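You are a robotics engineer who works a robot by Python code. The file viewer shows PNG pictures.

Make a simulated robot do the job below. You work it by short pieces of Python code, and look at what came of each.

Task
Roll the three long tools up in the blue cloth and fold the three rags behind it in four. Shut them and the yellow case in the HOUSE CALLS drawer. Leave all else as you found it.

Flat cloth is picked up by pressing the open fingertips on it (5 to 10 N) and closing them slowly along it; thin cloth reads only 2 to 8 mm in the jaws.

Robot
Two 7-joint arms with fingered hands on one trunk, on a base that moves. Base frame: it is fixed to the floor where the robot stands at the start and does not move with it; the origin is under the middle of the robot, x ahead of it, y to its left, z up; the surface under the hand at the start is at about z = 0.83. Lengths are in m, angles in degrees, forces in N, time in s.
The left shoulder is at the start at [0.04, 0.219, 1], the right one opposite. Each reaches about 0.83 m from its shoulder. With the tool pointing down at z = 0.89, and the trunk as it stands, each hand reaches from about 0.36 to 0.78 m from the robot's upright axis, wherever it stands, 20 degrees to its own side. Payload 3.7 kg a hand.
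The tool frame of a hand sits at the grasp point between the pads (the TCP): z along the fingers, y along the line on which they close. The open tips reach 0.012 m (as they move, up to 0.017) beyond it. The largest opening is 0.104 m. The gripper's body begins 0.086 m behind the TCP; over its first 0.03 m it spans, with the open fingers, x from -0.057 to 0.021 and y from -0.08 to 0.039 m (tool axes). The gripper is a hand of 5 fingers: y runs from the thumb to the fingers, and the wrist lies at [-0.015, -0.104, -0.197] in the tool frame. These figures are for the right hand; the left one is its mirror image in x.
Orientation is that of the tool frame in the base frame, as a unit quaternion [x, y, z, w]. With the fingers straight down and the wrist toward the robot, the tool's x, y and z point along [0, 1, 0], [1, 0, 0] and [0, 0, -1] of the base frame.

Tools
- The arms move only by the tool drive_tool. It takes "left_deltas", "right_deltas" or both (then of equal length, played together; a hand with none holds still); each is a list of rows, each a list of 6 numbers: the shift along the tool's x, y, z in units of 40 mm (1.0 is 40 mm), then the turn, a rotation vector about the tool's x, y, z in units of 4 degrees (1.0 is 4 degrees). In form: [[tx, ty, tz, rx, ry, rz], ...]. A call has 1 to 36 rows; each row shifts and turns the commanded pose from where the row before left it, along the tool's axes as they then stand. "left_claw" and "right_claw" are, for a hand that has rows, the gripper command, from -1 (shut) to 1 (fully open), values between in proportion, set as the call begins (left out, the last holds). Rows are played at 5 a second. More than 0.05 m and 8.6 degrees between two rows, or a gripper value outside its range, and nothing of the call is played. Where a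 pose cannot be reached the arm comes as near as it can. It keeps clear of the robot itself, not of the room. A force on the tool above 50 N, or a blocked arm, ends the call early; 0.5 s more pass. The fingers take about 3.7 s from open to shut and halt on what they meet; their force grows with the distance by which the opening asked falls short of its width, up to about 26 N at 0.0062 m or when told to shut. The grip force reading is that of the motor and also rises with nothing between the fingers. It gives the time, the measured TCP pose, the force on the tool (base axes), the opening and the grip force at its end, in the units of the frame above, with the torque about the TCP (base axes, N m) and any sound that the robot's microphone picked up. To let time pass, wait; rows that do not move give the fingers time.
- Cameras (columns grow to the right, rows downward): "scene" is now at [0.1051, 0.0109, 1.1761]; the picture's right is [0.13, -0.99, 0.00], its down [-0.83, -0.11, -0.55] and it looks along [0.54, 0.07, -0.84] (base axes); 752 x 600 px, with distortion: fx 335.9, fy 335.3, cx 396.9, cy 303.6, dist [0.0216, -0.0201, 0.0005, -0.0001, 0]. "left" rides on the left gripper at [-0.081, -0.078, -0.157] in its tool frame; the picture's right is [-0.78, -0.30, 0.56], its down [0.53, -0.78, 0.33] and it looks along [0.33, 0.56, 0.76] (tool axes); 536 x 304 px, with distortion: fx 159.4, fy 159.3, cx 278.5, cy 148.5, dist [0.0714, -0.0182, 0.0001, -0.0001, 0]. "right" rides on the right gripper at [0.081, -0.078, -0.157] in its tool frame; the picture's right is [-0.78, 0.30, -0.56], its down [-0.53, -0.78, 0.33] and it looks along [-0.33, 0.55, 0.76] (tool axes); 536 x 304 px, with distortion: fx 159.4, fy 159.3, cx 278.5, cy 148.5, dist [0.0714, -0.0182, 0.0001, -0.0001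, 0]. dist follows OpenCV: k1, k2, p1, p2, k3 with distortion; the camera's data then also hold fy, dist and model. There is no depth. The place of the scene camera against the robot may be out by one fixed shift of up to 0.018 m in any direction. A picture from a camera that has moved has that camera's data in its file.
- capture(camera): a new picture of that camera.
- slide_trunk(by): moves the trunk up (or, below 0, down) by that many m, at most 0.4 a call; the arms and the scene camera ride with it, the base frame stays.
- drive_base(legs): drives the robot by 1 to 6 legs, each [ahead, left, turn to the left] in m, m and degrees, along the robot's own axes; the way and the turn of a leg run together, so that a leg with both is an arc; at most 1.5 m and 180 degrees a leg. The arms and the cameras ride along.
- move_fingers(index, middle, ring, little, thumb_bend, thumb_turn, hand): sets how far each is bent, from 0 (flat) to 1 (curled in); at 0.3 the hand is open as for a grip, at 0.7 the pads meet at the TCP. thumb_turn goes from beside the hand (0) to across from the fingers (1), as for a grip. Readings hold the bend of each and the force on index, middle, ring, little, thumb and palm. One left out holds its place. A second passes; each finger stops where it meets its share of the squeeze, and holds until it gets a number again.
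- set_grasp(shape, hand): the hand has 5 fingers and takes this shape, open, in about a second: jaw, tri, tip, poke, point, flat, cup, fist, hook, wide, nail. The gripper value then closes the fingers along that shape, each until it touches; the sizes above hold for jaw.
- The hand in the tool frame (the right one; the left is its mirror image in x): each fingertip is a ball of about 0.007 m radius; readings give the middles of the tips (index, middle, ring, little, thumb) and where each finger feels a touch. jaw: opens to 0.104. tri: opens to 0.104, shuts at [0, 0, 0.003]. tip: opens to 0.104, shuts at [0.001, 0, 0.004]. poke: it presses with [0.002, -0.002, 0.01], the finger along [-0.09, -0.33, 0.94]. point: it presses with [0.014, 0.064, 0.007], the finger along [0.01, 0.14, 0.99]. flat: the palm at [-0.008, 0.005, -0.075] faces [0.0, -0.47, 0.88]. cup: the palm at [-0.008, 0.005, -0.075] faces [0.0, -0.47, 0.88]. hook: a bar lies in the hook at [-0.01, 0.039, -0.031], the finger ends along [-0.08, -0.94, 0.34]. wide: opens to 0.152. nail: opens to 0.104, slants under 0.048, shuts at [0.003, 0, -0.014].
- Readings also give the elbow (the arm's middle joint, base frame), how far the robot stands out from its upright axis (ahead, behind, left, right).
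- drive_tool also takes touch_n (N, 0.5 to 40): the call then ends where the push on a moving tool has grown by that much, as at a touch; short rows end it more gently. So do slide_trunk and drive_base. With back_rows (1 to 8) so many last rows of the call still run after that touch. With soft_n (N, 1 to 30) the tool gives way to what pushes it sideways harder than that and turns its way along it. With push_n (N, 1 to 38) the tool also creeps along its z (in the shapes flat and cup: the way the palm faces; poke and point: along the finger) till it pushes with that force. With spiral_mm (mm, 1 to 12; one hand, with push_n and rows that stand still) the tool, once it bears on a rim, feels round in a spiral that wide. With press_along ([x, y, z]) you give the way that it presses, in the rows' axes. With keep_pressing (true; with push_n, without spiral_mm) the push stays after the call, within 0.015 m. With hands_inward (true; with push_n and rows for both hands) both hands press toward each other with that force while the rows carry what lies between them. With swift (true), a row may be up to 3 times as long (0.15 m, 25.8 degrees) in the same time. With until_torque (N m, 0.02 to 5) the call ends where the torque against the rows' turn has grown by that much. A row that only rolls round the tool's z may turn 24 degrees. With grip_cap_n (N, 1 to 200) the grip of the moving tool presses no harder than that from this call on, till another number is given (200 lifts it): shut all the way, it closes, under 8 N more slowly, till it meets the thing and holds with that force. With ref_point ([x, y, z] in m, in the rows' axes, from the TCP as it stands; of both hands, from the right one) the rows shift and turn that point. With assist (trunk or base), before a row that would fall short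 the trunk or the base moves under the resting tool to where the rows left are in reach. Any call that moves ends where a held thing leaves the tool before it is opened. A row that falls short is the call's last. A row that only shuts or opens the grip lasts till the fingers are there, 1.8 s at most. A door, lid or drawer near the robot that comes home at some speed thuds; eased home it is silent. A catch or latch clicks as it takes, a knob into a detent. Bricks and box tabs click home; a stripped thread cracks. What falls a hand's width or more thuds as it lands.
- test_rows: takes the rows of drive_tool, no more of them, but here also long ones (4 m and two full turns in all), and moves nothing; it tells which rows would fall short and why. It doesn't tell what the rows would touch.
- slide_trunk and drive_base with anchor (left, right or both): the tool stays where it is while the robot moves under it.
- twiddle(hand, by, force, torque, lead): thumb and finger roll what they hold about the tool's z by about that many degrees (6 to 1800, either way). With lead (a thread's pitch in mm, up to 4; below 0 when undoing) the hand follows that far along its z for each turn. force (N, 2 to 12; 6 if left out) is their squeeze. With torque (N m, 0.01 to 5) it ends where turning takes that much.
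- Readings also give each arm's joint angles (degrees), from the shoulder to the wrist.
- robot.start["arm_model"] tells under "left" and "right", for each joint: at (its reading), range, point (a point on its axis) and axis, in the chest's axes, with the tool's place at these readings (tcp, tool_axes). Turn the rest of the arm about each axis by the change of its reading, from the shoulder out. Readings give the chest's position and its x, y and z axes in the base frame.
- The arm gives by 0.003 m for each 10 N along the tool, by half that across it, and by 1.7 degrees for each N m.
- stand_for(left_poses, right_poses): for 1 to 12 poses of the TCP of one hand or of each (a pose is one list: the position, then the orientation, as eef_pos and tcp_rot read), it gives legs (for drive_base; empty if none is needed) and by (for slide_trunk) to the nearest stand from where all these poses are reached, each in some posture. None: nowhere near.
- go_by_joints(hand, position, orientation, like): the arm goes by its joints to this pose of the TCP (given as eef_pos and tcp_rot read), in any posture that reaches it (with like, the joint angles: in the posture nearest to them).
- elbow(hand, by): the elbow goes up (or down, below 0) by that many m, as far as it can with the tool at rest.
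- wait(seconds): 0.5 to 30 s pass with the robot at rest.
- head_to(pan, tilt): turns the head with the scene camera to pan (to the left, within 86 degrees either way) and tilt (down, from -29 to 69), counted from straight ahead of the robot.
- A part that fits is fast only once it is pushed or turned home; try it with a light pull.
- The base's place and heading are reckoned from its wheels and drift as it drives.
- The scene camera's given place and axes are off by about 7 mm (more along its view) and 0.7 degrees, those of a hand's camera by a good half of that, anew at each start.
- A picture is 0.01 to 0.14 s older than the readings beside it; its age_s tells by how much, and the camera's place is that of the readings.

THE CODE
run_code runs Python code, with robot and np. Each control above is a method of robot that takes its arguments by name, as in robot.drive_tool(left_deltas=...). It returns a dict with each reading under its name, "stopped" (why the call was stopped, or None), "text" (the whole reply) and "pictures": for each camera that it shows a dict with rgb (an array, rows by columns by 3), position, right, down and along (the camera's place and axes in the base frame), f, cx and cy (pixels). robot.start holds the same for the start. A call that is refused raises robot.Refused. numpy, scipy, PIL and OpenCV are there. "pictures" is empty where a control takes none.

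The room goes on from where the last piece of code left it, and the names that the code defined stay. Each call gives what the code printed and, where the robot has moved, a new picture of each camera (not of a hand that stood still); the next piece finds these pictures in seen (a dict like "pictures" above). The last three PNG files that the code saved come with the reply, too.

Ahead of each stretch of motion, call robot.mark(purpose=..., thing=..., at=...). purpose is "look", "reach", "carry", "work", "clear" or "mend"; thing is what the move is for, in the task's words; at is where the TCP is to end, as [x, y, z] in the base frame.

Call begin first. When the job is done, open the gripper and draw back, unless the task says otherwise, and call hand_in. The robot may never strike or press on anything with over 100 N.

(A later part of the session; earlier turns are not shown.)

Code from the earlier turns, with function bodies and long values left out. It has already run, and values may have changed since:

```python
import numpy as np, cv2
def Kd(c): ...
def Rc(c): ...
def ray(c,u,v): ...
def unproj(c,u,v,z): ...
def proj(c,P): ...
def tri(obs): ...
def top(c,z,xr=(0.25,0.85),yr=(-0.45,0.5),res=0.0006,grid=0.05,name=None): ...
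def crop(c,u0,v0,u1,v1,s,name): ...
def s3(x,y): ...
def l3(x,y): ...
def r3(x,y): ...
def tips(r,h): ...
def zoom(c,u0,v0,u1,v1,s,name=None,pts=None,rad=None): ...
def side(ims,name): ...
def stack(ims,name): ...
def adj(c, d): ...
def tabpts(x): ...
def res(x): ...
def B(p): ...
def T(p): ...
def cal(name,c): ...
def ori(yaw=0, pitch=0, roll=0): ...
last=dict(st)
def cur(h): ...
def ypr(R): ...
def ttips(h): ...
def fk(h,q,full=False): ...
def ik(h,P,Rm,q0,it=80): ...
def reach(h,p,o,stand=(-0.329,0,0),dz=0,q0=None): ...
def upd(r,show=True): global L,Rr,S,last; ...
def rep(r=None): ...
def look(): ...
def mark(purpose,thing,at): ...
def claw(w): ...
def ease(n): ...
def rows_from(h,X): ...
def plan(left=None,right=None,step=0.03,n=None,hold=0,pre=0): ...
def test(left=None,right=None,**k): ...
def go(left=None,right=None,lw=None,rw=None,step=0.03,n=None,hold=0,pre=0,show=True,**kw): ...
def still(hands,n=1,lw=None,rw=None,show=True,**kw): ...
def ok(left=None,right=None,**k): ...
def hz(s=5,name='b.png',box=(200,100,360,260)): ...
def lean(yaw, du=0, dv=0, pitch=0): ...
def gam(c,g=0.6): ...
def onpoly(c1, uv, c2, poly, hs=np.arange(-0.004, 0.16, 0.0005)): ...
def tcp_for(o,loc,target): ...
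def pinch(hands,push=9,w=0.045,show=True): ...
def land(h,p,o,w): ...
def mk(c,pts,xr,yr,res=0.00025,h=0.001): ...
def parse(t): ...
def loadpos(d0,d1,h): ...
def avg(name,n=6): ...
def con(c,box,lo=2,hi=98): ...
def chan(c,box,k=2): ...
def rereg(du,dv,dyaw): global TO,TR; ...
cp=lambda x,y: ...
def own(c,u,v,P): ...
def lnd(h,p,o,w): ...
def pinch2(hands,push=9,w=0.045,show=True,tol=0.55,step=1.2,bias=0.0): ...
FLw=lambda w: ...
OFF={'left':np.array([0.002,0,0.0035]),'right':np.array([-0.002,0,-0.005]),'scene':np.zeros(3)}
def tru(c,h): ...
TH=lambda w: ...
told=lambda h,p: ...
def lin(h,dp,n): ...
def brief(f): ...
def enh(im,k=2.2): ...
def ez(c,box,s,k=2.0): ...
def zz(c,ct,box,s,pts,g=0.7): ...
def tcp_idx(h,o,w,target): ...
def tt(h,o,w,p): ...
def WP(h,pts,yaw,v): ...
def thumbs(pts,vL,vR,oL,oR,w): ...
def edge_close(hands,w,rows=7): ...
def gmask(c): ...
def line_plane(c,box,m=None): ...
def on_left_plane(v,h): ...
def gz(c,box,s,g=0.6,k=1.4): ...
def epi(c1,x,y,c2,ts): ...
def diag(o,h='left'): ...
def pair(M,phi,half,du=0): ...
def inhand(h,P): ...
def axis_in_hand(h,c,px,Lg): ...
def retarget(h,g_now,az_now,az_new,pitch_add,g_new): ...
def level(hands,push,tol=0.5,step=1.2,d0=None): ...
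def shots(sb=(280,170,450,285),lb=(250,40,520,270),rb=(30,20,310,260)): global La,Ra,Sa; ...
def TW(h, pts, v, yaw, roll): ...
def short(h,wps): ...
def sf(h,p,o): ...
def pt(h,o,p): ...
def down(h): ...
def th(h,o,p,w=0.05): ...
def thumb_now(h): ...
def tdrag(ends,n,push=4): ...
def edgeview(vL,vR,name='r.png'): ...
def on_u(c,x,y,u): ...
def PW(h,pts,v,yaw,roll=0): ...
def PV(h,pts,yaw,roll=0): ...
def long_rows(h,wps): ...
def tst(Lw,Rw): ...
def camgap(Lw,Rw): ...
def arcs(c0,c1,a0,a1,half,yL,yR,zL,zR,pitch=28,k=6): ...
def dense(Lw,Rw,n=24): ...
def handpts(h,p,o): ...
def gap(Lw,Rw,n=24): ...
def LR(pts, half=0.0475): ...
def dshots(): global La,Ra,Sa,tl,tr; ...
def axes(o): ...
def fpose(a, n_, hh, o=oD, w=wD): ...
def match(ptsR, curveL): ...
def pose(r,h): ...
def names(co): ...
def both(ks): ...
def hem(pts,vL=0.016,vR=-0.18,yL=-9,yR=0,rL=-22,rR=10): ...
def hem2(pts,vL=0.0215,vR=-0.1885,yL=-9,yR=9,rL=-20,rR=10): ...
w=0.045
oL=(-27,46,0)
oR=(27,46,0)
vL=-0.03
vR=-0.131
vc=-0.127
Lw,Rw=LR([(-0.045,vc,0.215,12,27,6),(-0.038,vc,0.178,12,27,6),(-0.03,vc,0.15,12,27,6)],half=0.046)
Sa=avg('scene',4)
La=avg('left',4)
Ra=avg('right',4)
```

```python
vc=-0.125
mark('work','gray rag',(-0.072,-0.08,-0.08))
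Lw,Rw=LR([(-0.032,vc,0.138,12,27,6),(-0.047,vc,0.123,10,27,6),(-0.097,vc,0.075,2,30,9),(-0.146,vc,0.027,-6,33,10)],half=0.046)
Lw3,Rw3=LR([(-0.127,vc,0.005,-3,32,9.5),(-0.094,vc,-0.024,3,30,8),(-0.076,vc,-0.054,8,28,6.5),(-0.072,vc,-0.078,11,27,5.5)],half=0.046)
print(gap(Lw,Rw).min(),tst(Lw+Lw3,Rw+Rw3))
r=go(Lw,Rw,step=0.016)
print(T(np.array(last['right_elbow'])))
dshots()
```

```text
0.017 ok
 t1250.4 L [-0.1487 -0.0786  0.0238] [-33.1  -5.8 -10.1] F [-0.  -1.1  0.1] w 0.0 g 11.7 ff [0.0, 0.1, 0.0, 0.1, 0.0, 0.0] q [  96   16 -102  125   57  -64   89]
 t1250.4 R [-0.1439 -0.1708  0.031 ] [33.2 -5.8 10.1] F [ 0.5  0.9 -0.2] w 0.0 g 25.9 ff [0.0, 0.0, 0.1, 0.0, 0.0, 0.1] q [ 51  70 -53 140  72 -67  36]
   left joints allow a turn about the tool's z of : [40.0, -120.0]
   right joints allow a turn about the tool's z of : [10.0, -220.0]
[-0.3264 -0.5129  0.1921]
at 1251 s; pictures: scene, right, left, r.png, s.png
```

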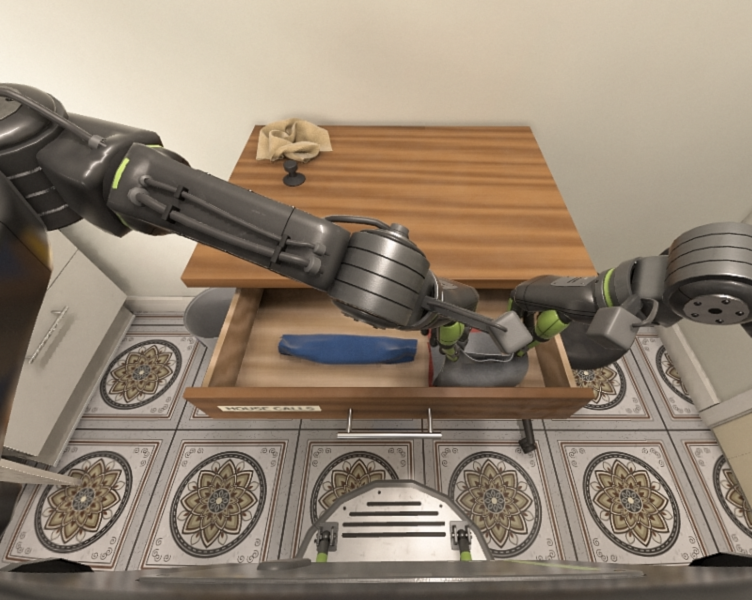

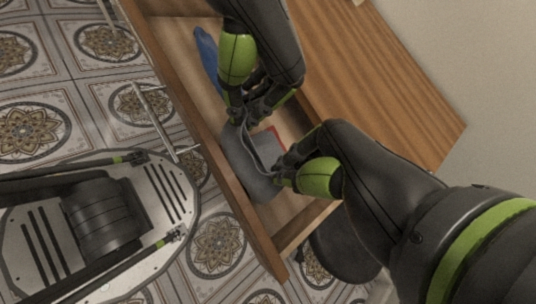

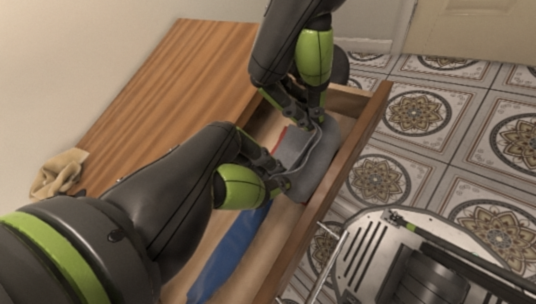

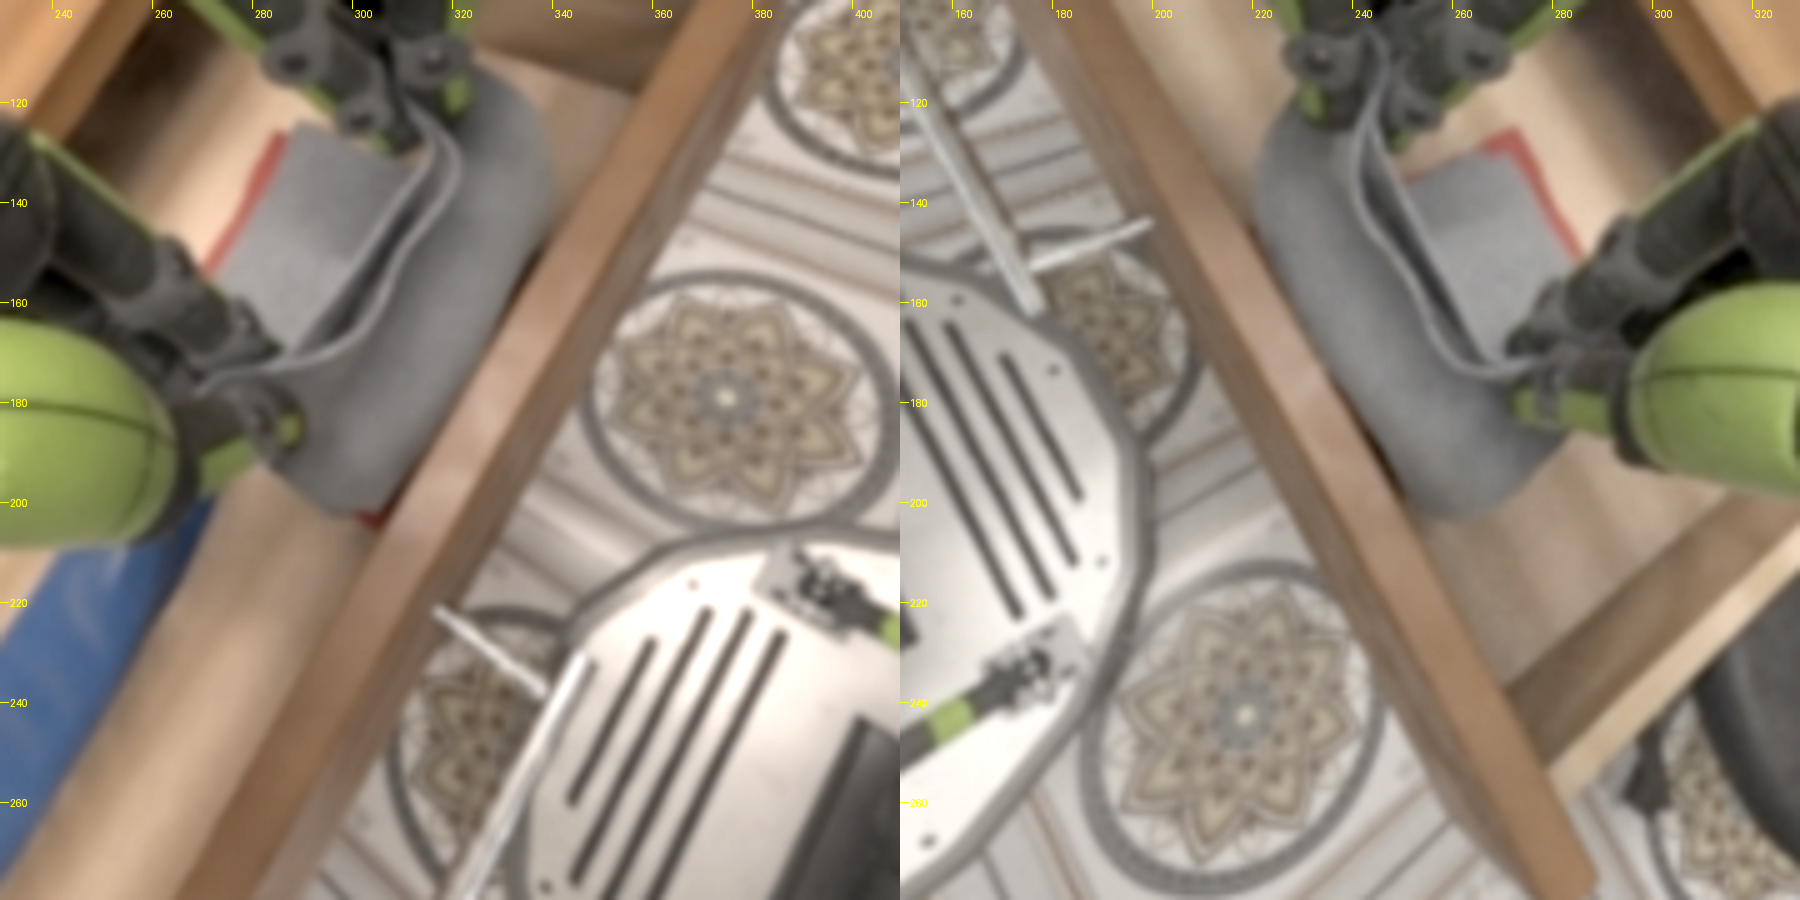

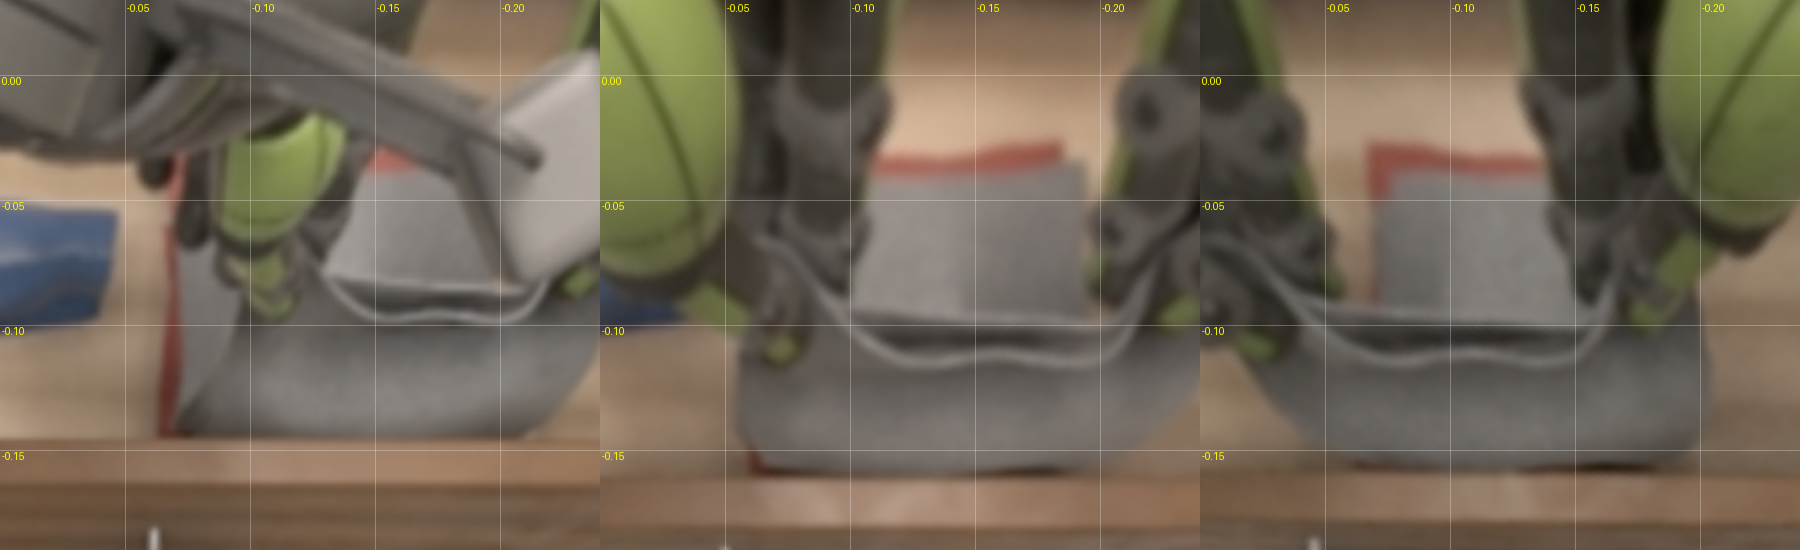

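```python
vc=-0.129
Lw3,Rw3=LR([(-0.127,-0.126,0.005,-3,32,9.5),(-0.094,-0.128,-0.024,3,30,8),(-0.077,vc,-0.054,8,28,6.5),(-0.073,vc,-0.078,11,27,5.5)],half=0.046)
r=go(Lw3,Rw3,step=0.014,touch_n=8)
print(r['stopped'])
dshots()
```

```text
t1256.6 L [-0.075  -0.0822 -0.0817] [-26.8  10.4  -5.4] F [-0.2  0.6  0.3] w 0.0 g 11.4 ff [0.0, 0.0, 0.1, 0.0, 0.1, 0.0] q [  78   14 -113  115   17  -67  101]
 t1256.6 R [-0.0707 -0.1759 -0.0722] [26.9 10.8  5.4] F [-0.1 -0.2 -0.3] w 0.0 g 25.6 ff [0.1, 0.0, 0.0, 0.0, 0.0, 0.1] q [ 30  67 -58 130  29 -43  48]
   left joints allow a turn about the tool's z of : [260.0, -100.0]
   right joints allow a turn about the tool's z of : [80.0, -20.0]
None
at 1257 s; pictures: scene, right, left, r.png, s.png
```

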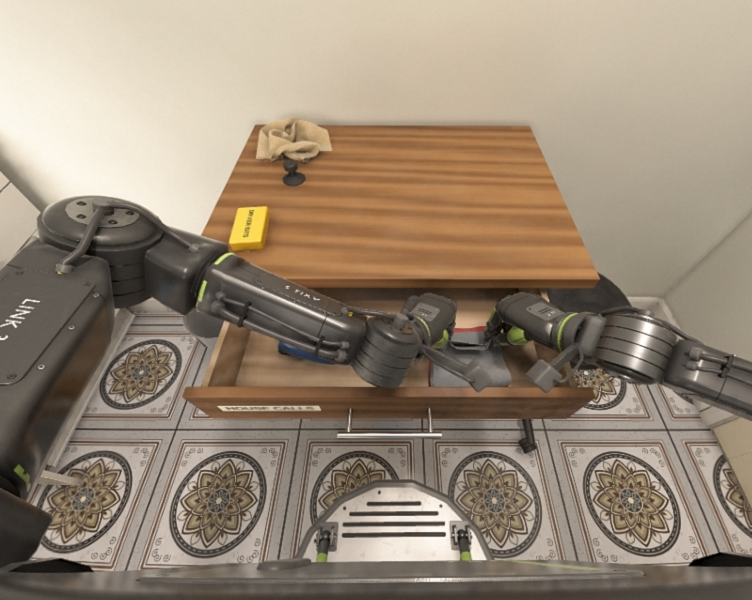

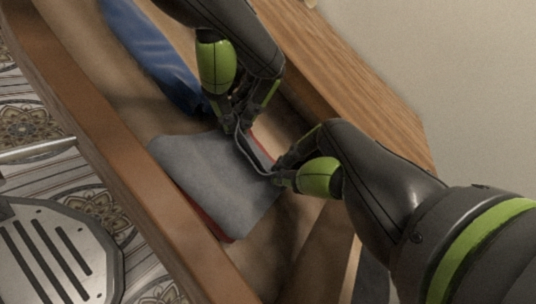

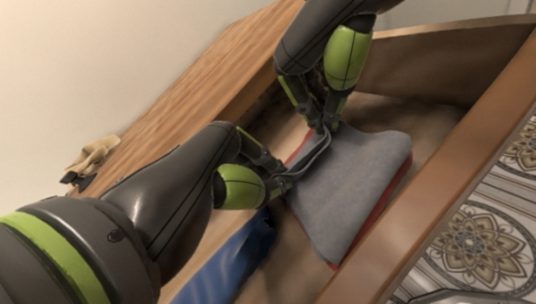

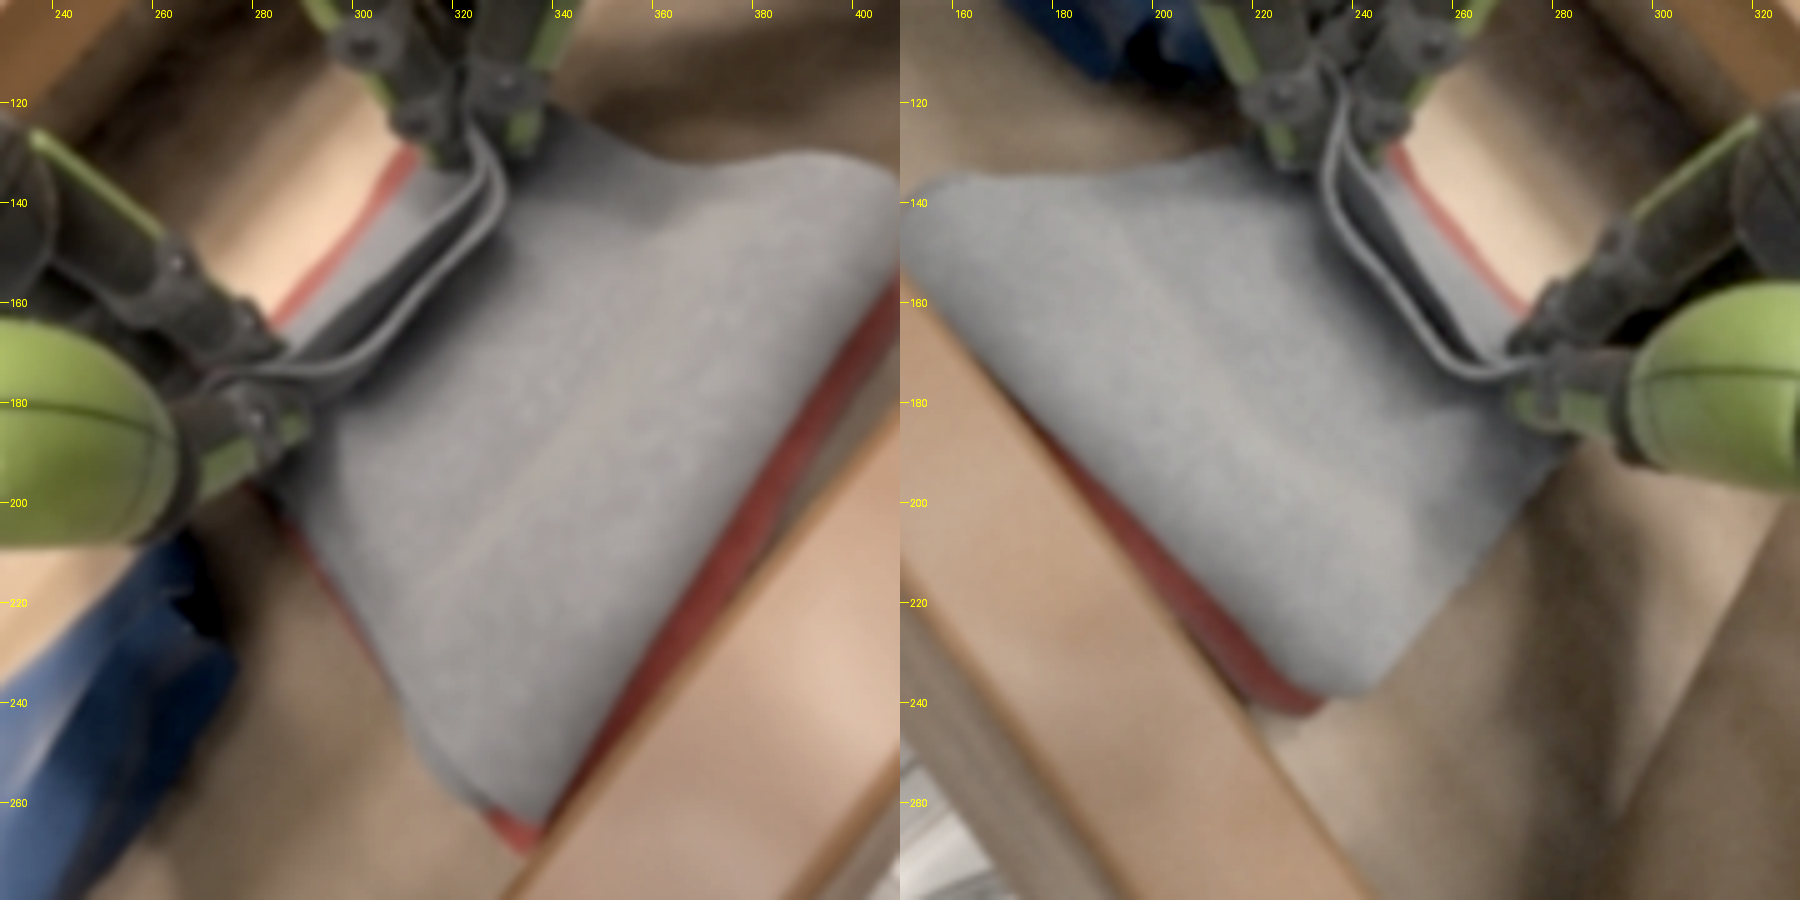

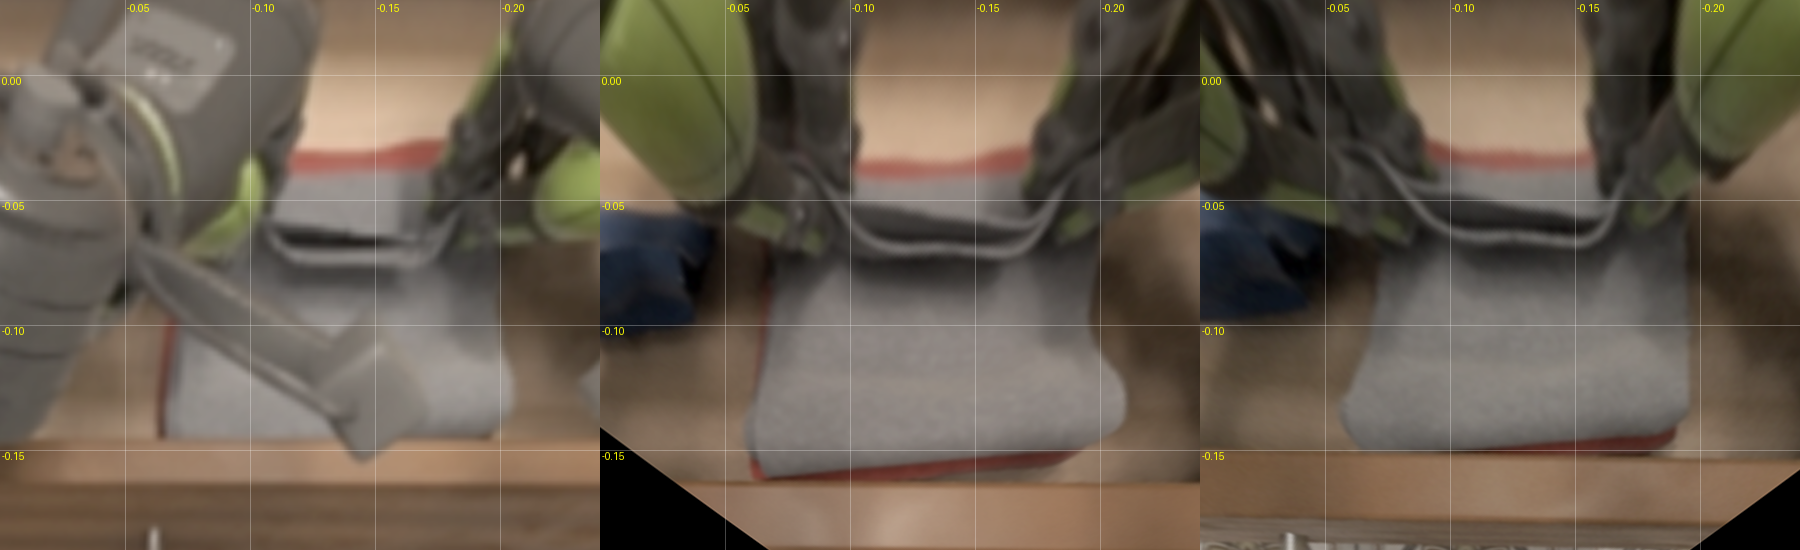

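```python
pL,_=cur('left'); pR,_=cur('right')
mark('clear','gray rag',(-0.015,0.1,0.085))
r=still(['left','right'],n=5,lw=0.028,rw=0.028,show=False)
Lw=[(pL+np.array([0.003,0,0.03]),(-27,12,-5.4)),(pL+np.array([0.005,0.005,0.09]),(-24,14,-4)),(np.array([-0.04,-0.01,0.07]),(-17,20,-2)),(np.array([-0.012,0.10,0.088]),(-12,25,0))]
Rw=[(pR+np.array([0.002,0,0.03]),(27,12,5.6)),(pR+np.array([0.002,-0.005,0.09]),(24,14,4)),(np.array([-0.03,-0.19,0.075]),(17,19,2)),(np.array([0.06,-0.18,0.09]),(10,22,2))]
print(gap(Lw,Rw).min(),tst(Lw,Rw))
r=go(Lw,Rw,step=0.025)
dshots()
print(unproj(Sa,527,445,-0.82),unproj(Sa,390,481,-0.55),T(np.array(last['right_elbow'])))
```

```text
0.023 ok
 t1262.1 L [-0.0129  0.1007  0.0871] [-12.1  24.9  -0.3] F [-0.1  1.   0.1] w 0.0286 g 0.1 ff [0.0, 0.0, 0.1, 0.0, 0.1, 0.0] q [  98   47 -108  138   21  -74   96]
 t1262.1 R [ 0.0598 -0.1791  0.0905] [10.3 22.1  1.9] F [ 0.  -0.8 -0.2] w 0.0286 g 0.0 ff [0.1, 0.0, 0.0, 0.0, 0.0, 0.1] q [ 52  53 -50 124  32 -68  53]
   left joints allow a turn about the tool's z of : [60.0, -80.0]
   right joints allow a turn about the tool's z of : [110.0, -220.0]
[-0.0796 -0.4765 -0.82  ] [-0.2273  0.0042 -0.55  ] [-0.2596 -0.4638  0.1461]
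at 1262 s; pictures: scene, right, left, r.png, s.png
```

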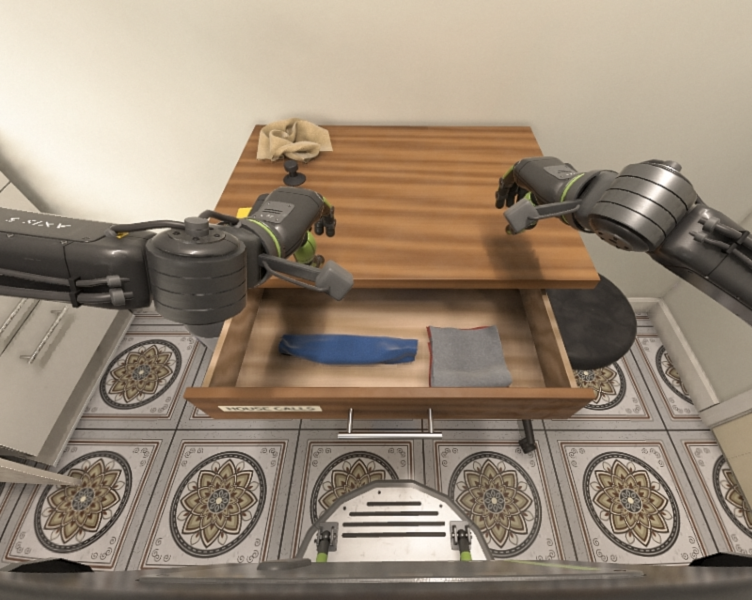

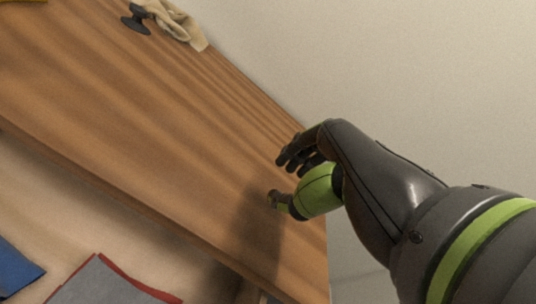

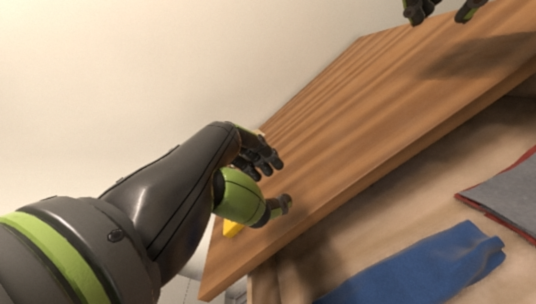

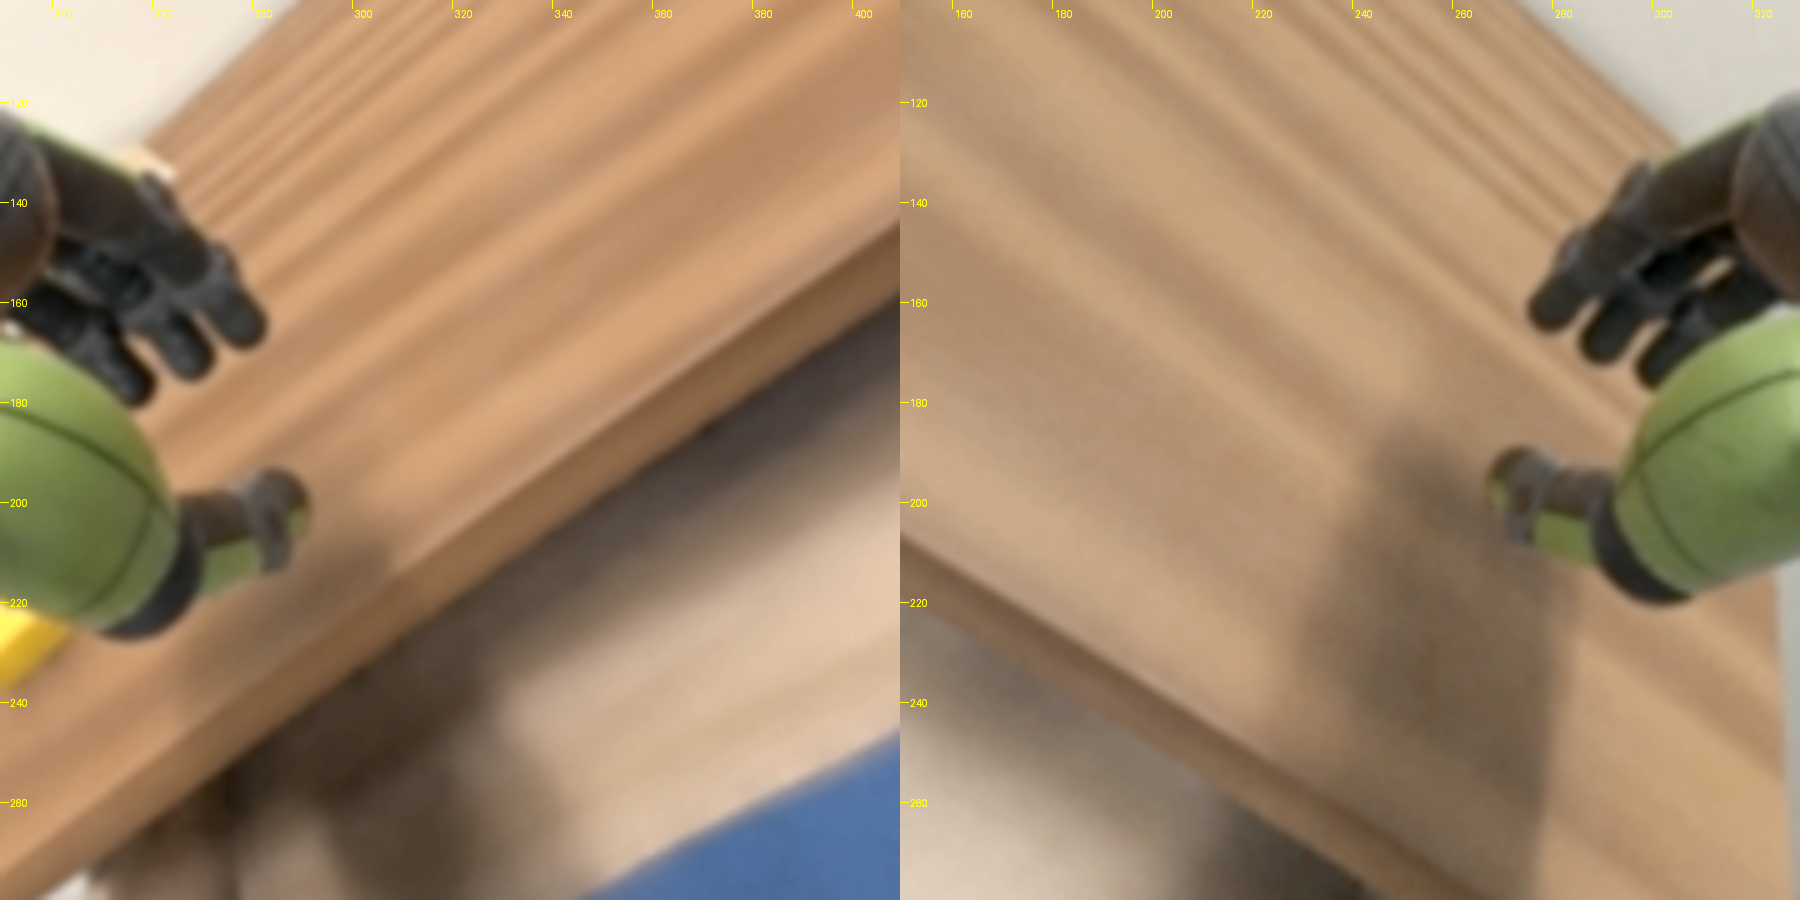

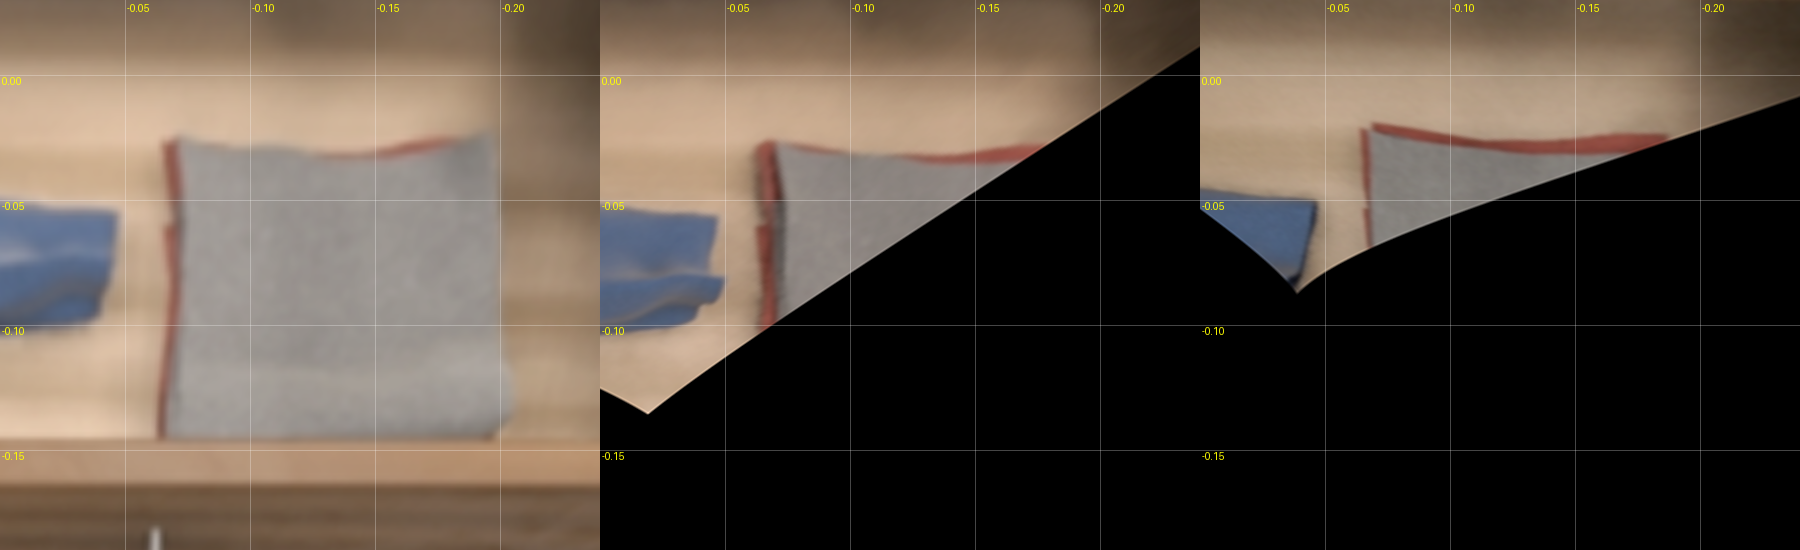

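```python
mark('reach','beige rag',(0.35,0.12,-0.01))
r=robot.drive_base(legs=[[0.07,0,15]]); upd(r); print(r['stopped'], r['robot x, y, heading'])
r=robot.set_grasp(shape='point',hand='right'); upd(r)
Sa=avg('scene',4)
top(Sa,0,(-0.1,0.55),(-0.42,0.42),name='s.png')
oB=(26,22,2)
Rw=[pt('right',(25,22,2),(0.30,0.055,0.085)),pt('right',oB,(0.375,0.13,0.065)),pt('right',oB,(0.398,0.152,0.04))]
print(short('right',Rw+[pt('right',oB,(0.40,0.153,0.005))]))
Lw=[(cur('left')[0]+np.array([0,0.001,0]),tuple(ypr(cur('left')[1])))]
print(gap(Lw,Rw).min())
```

```text
t1263.9 L [0.0143 0.2227 0.087 ] [ 2.8 25.1 -0.1] F [-0.3  1.   0.1] w 0.0286 g 0.1 ff [0.0, 0.0, 0.0, 0.1, 0.1, 0.1] q [  98   47 -108  138   20  -74   96]
 t1263.9 R [ 0.156  -0.0289  0.0908] [25.1 22.1  2. ] F [ 0.2 -0.8 -0.2] w 0.0286 g 0.1 ff [0.0, 0.0, 0.1, 0.0, 0.0, 0.1] q [ 52  53 -50 124  32 -68  53]
None [-0.0568, 0.1223, 5.4]
 t1265.5 L [0.0146 0.2229 0.0871] [ 2.8 25.2 -0.1] F [-0.2  0.8  0. ] w 0.0286 g 0.1 ff [0.0, 0.0, 0.1, 0.0, 0.0, 0.0] q [  98   47 -108  138   20  -74   96]
 t1265.5 R [ 0.1561 -0.029   0.0906] [25.1 22.1  2. ] F [ 0.2 -0.7 -0.2] w 0.0 g 0.1 ff [0.0, 0.0, 0.0, 0.1, 0.0, 0.0] q [ 52  53 -50 124  31 -68  53]
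ok
0.15
at 1266 s; pictures: scene, right, left, s.png
```

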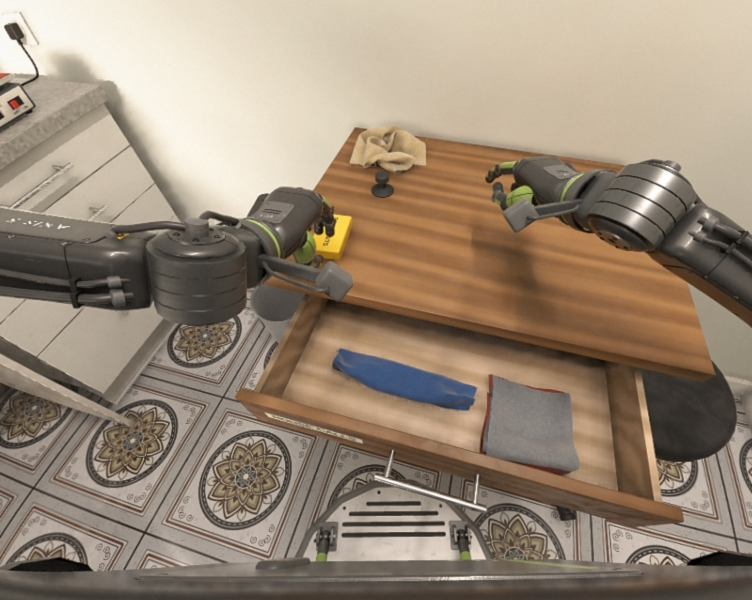

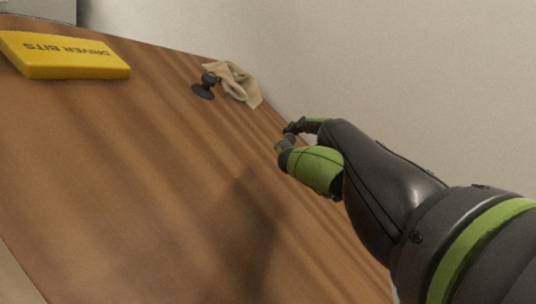

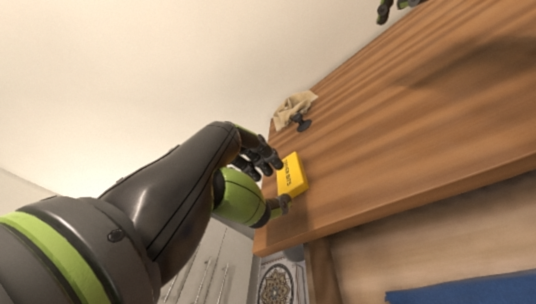

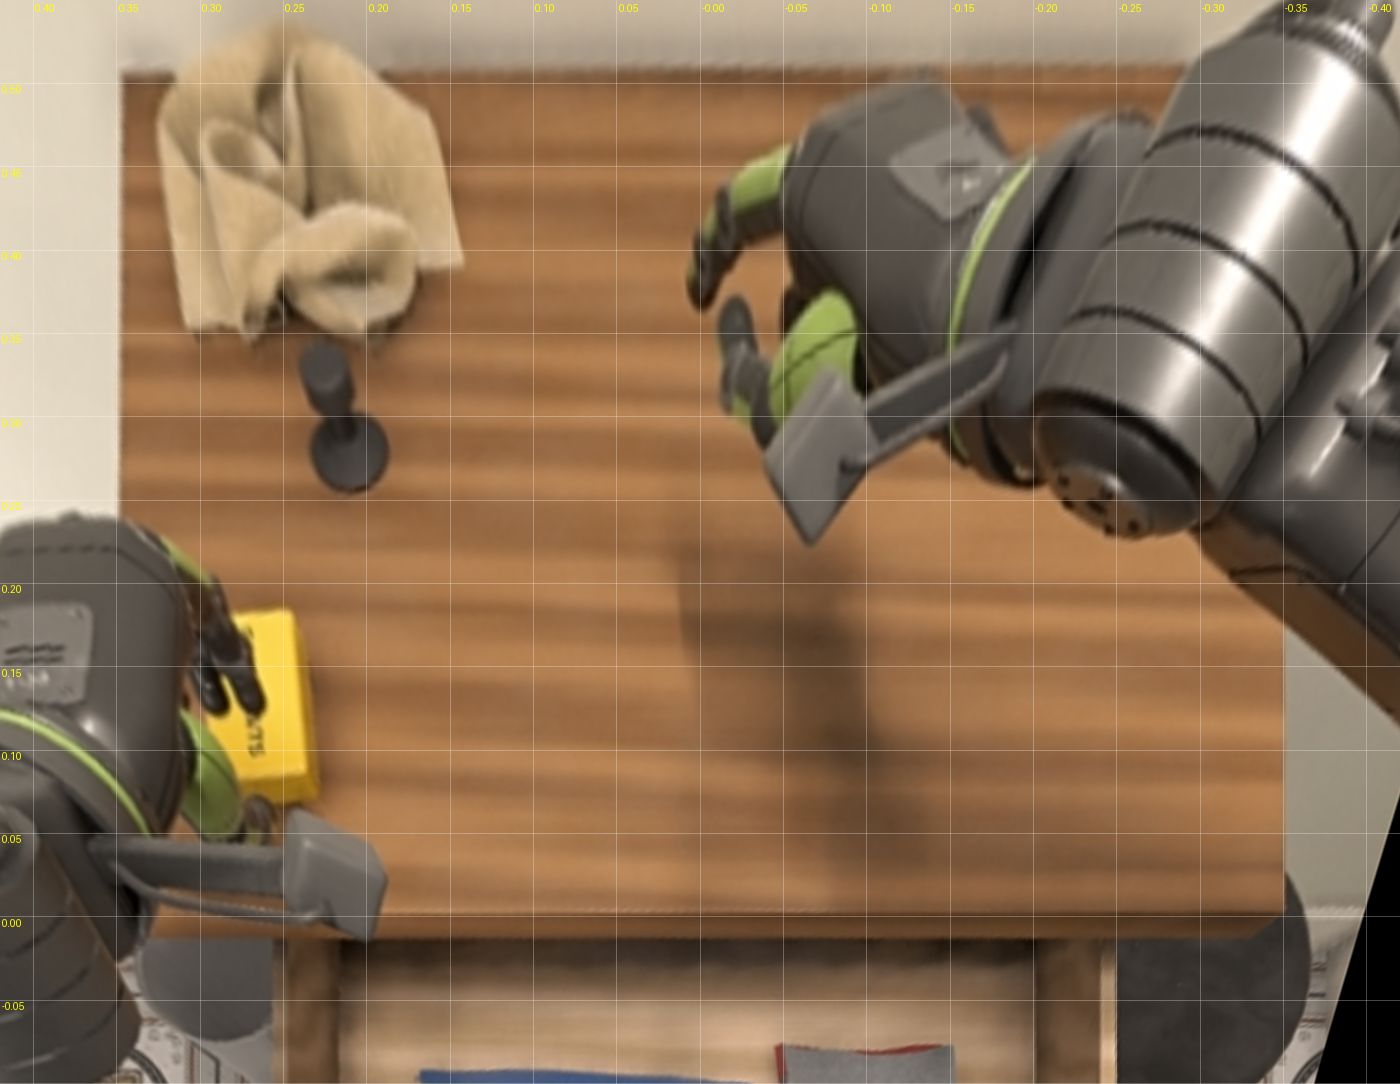

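```python
Rw=[pt('right',(25,22,2),(0.30,0.055,0.085)),pt('right',oB,(0.378,0.13,0.06)),pt('right',oB,(0.40,0.153,0.035))]
r=go(None,Rw,step=0.03)
Ra=avg('right',6); Sa=avg('scene',6); Rt=tru(Ra,'right')
a=top(Rt,0.002,(0.28,0.52),(0.08,0.34),res=0.0003,grid=0.02)
b=gz(Ra,(150,20,310,180),5,g=0.8,k=1.6)
side([a,b],'s.png')
print(ttips('right')[0]+OFF['right'])
```

```text
t1269.1 L [0.0144 0.2238 0.0868] [ 2.8 25.2 -0.1] F [-0.2  0.9 -0.1] w 0.0286 g 0.1 ff [0.1, 0.0, 0.0, 0.0, 0.0, 0.0] q [  98   47 -108  139   20  -74   96]
 t1269.1 R [0.3563 0.1144 0.0152] [25.8 22.   1.8] F [ 0.3 -0.7 -0.1] w 0.0961 g 0.0 ff [0.0, 0.1, 0.0, 0.0, 0.1, 0.1] q [ 67  14 -58  52  31 -40  31]
   right joints allow a turn about the tool's z of : [60.0, -20.0]
[0.4018 0.1521 0.034 ]
at 1269 s; pictures: scene, right, s.png
```

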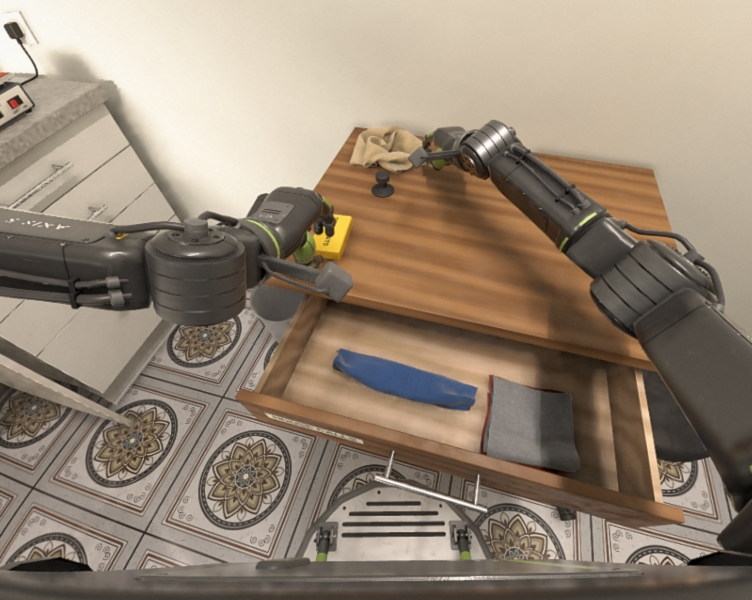

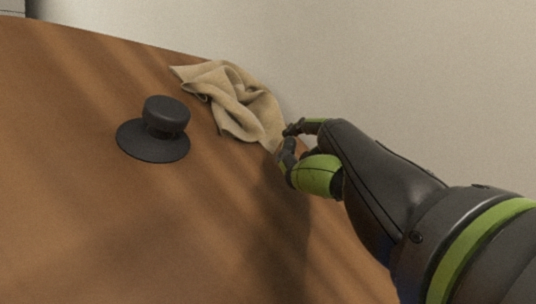

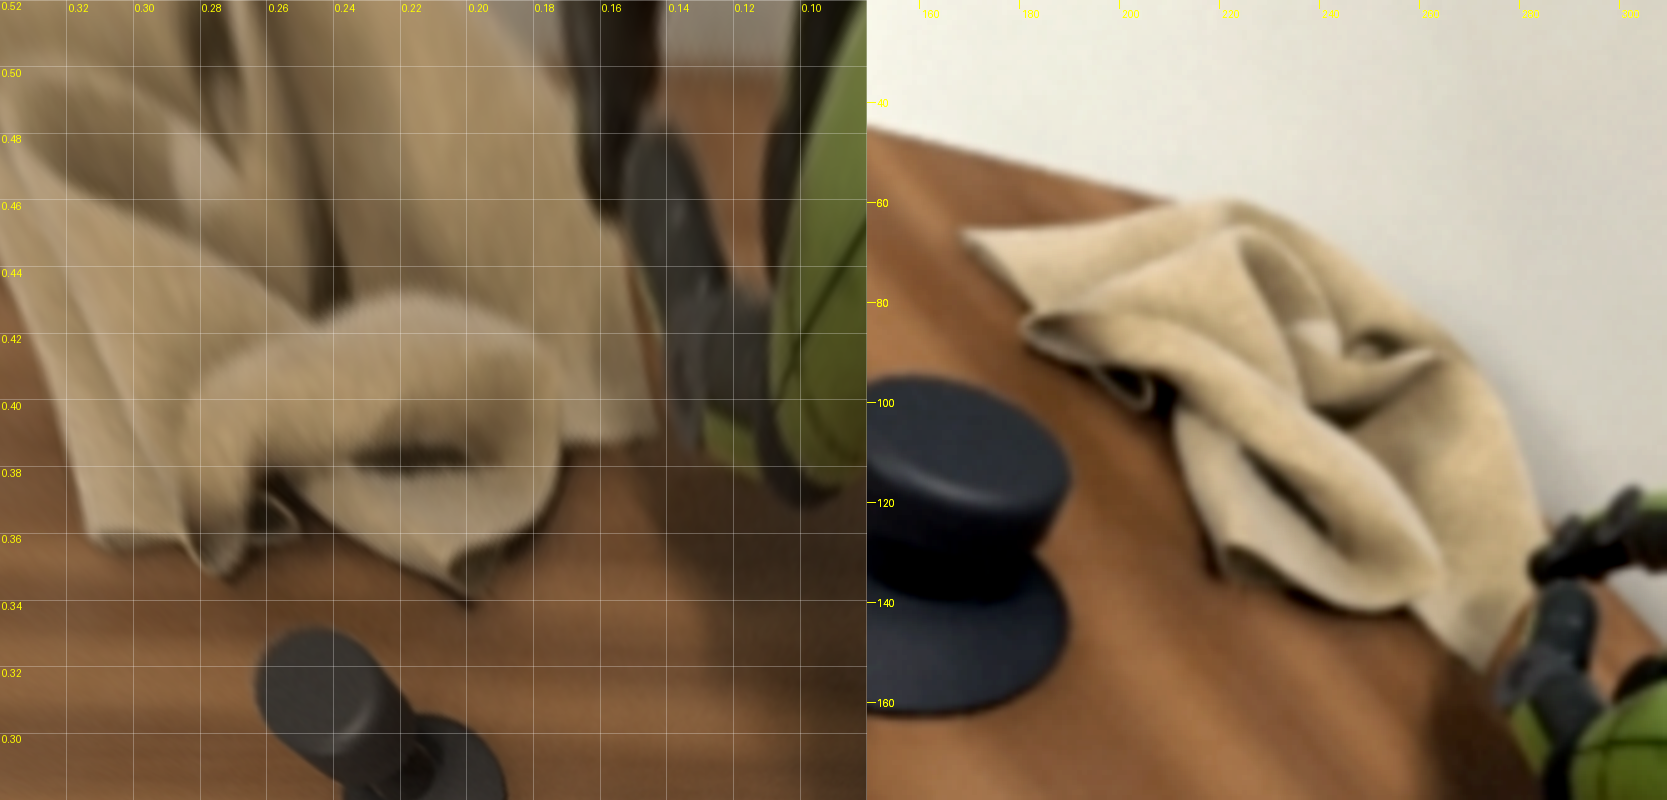

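```python
r=go(None,[pt('right',oB,(0.402,0.158,0.011))],step=0.012,show=False)
mark('work','beige rag',(0.29,-0.09,-0.01))
r=still(['right'],n=4,push_n=4,keep_pressing=True,**down('right'))
print(ttips('right')[0]+OFF['right'], last['right_wrist_force'])
if last['right_wrist_force'][2]>2.5:
    r=robot.drive_base(legs=[[-0.07,0,-15]]); upd(r); print(r['stopped'], r['robot x, y, heading'])
Sa=avg('scene',4)
top(Sa,0.002,(-0.1,0.55),(-0.42,0.42),name='s.png')
print(ttips('right')[0]+OFF['right'])
```

```text
t1271.7 L [0.0142 0.2237 0.0869] [ 2.8 25.2 -0.1] F [-0.3  1.   0.1] w 0.0286 g 0.1 ff [0.0, 0.0, 0.0, 0.1, 0.0, 0.1] q [  98   47 -108  139   20  -74   96]
 t1271.7 R [ 0.3574  0.1203 -0.0139] [26.2 22.3  2.4] F [-0.1 -1.   2.7] w 0.0 g 0.0 ff [0.0, 0.1, 0.1, 0.0, 0.1, 0.1] q [ 65  12 -58  47  31 -35  30]
   left_mean force : [-0.08, 0.95, 0.04]
   right_mean force : [0.06, -0.82, 1.28]
   right_still pressing with : 4
   right joints allow a turn about the tool's z of : [60.0, -10.0]
[0.4035 0.1579 0.0067] [-0.3, -1.0, 2.7]
 t1273.5 L [-0.0117  0.0996  0.087 ] [-12.4  25.2  -0.2] F [-0.1  1.   0.1] w 0.0286 g 0.1 ff [0.0, 0.0, 0.0, 0.0, 0.0, 0.0] q [  98   47 -108  139   20  -74   96]
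 t1273.5 R [ 0.2935 -0.0897 -0.0127] [11.3 22.6  2.5] F [-0.6 -1.   4.5] w 0.0961 g 0.1 ff [0.0, 0.0, 0.0, 0.0, 0.0, 0.0] q [ 65  12 -58  47  31 -35  30]
None [-0.1231, 0.1266, -9.8]
[ 0.3464 -0.0664  0.0077]
at 1274 s; pictures: scene, right, left, s.png
```

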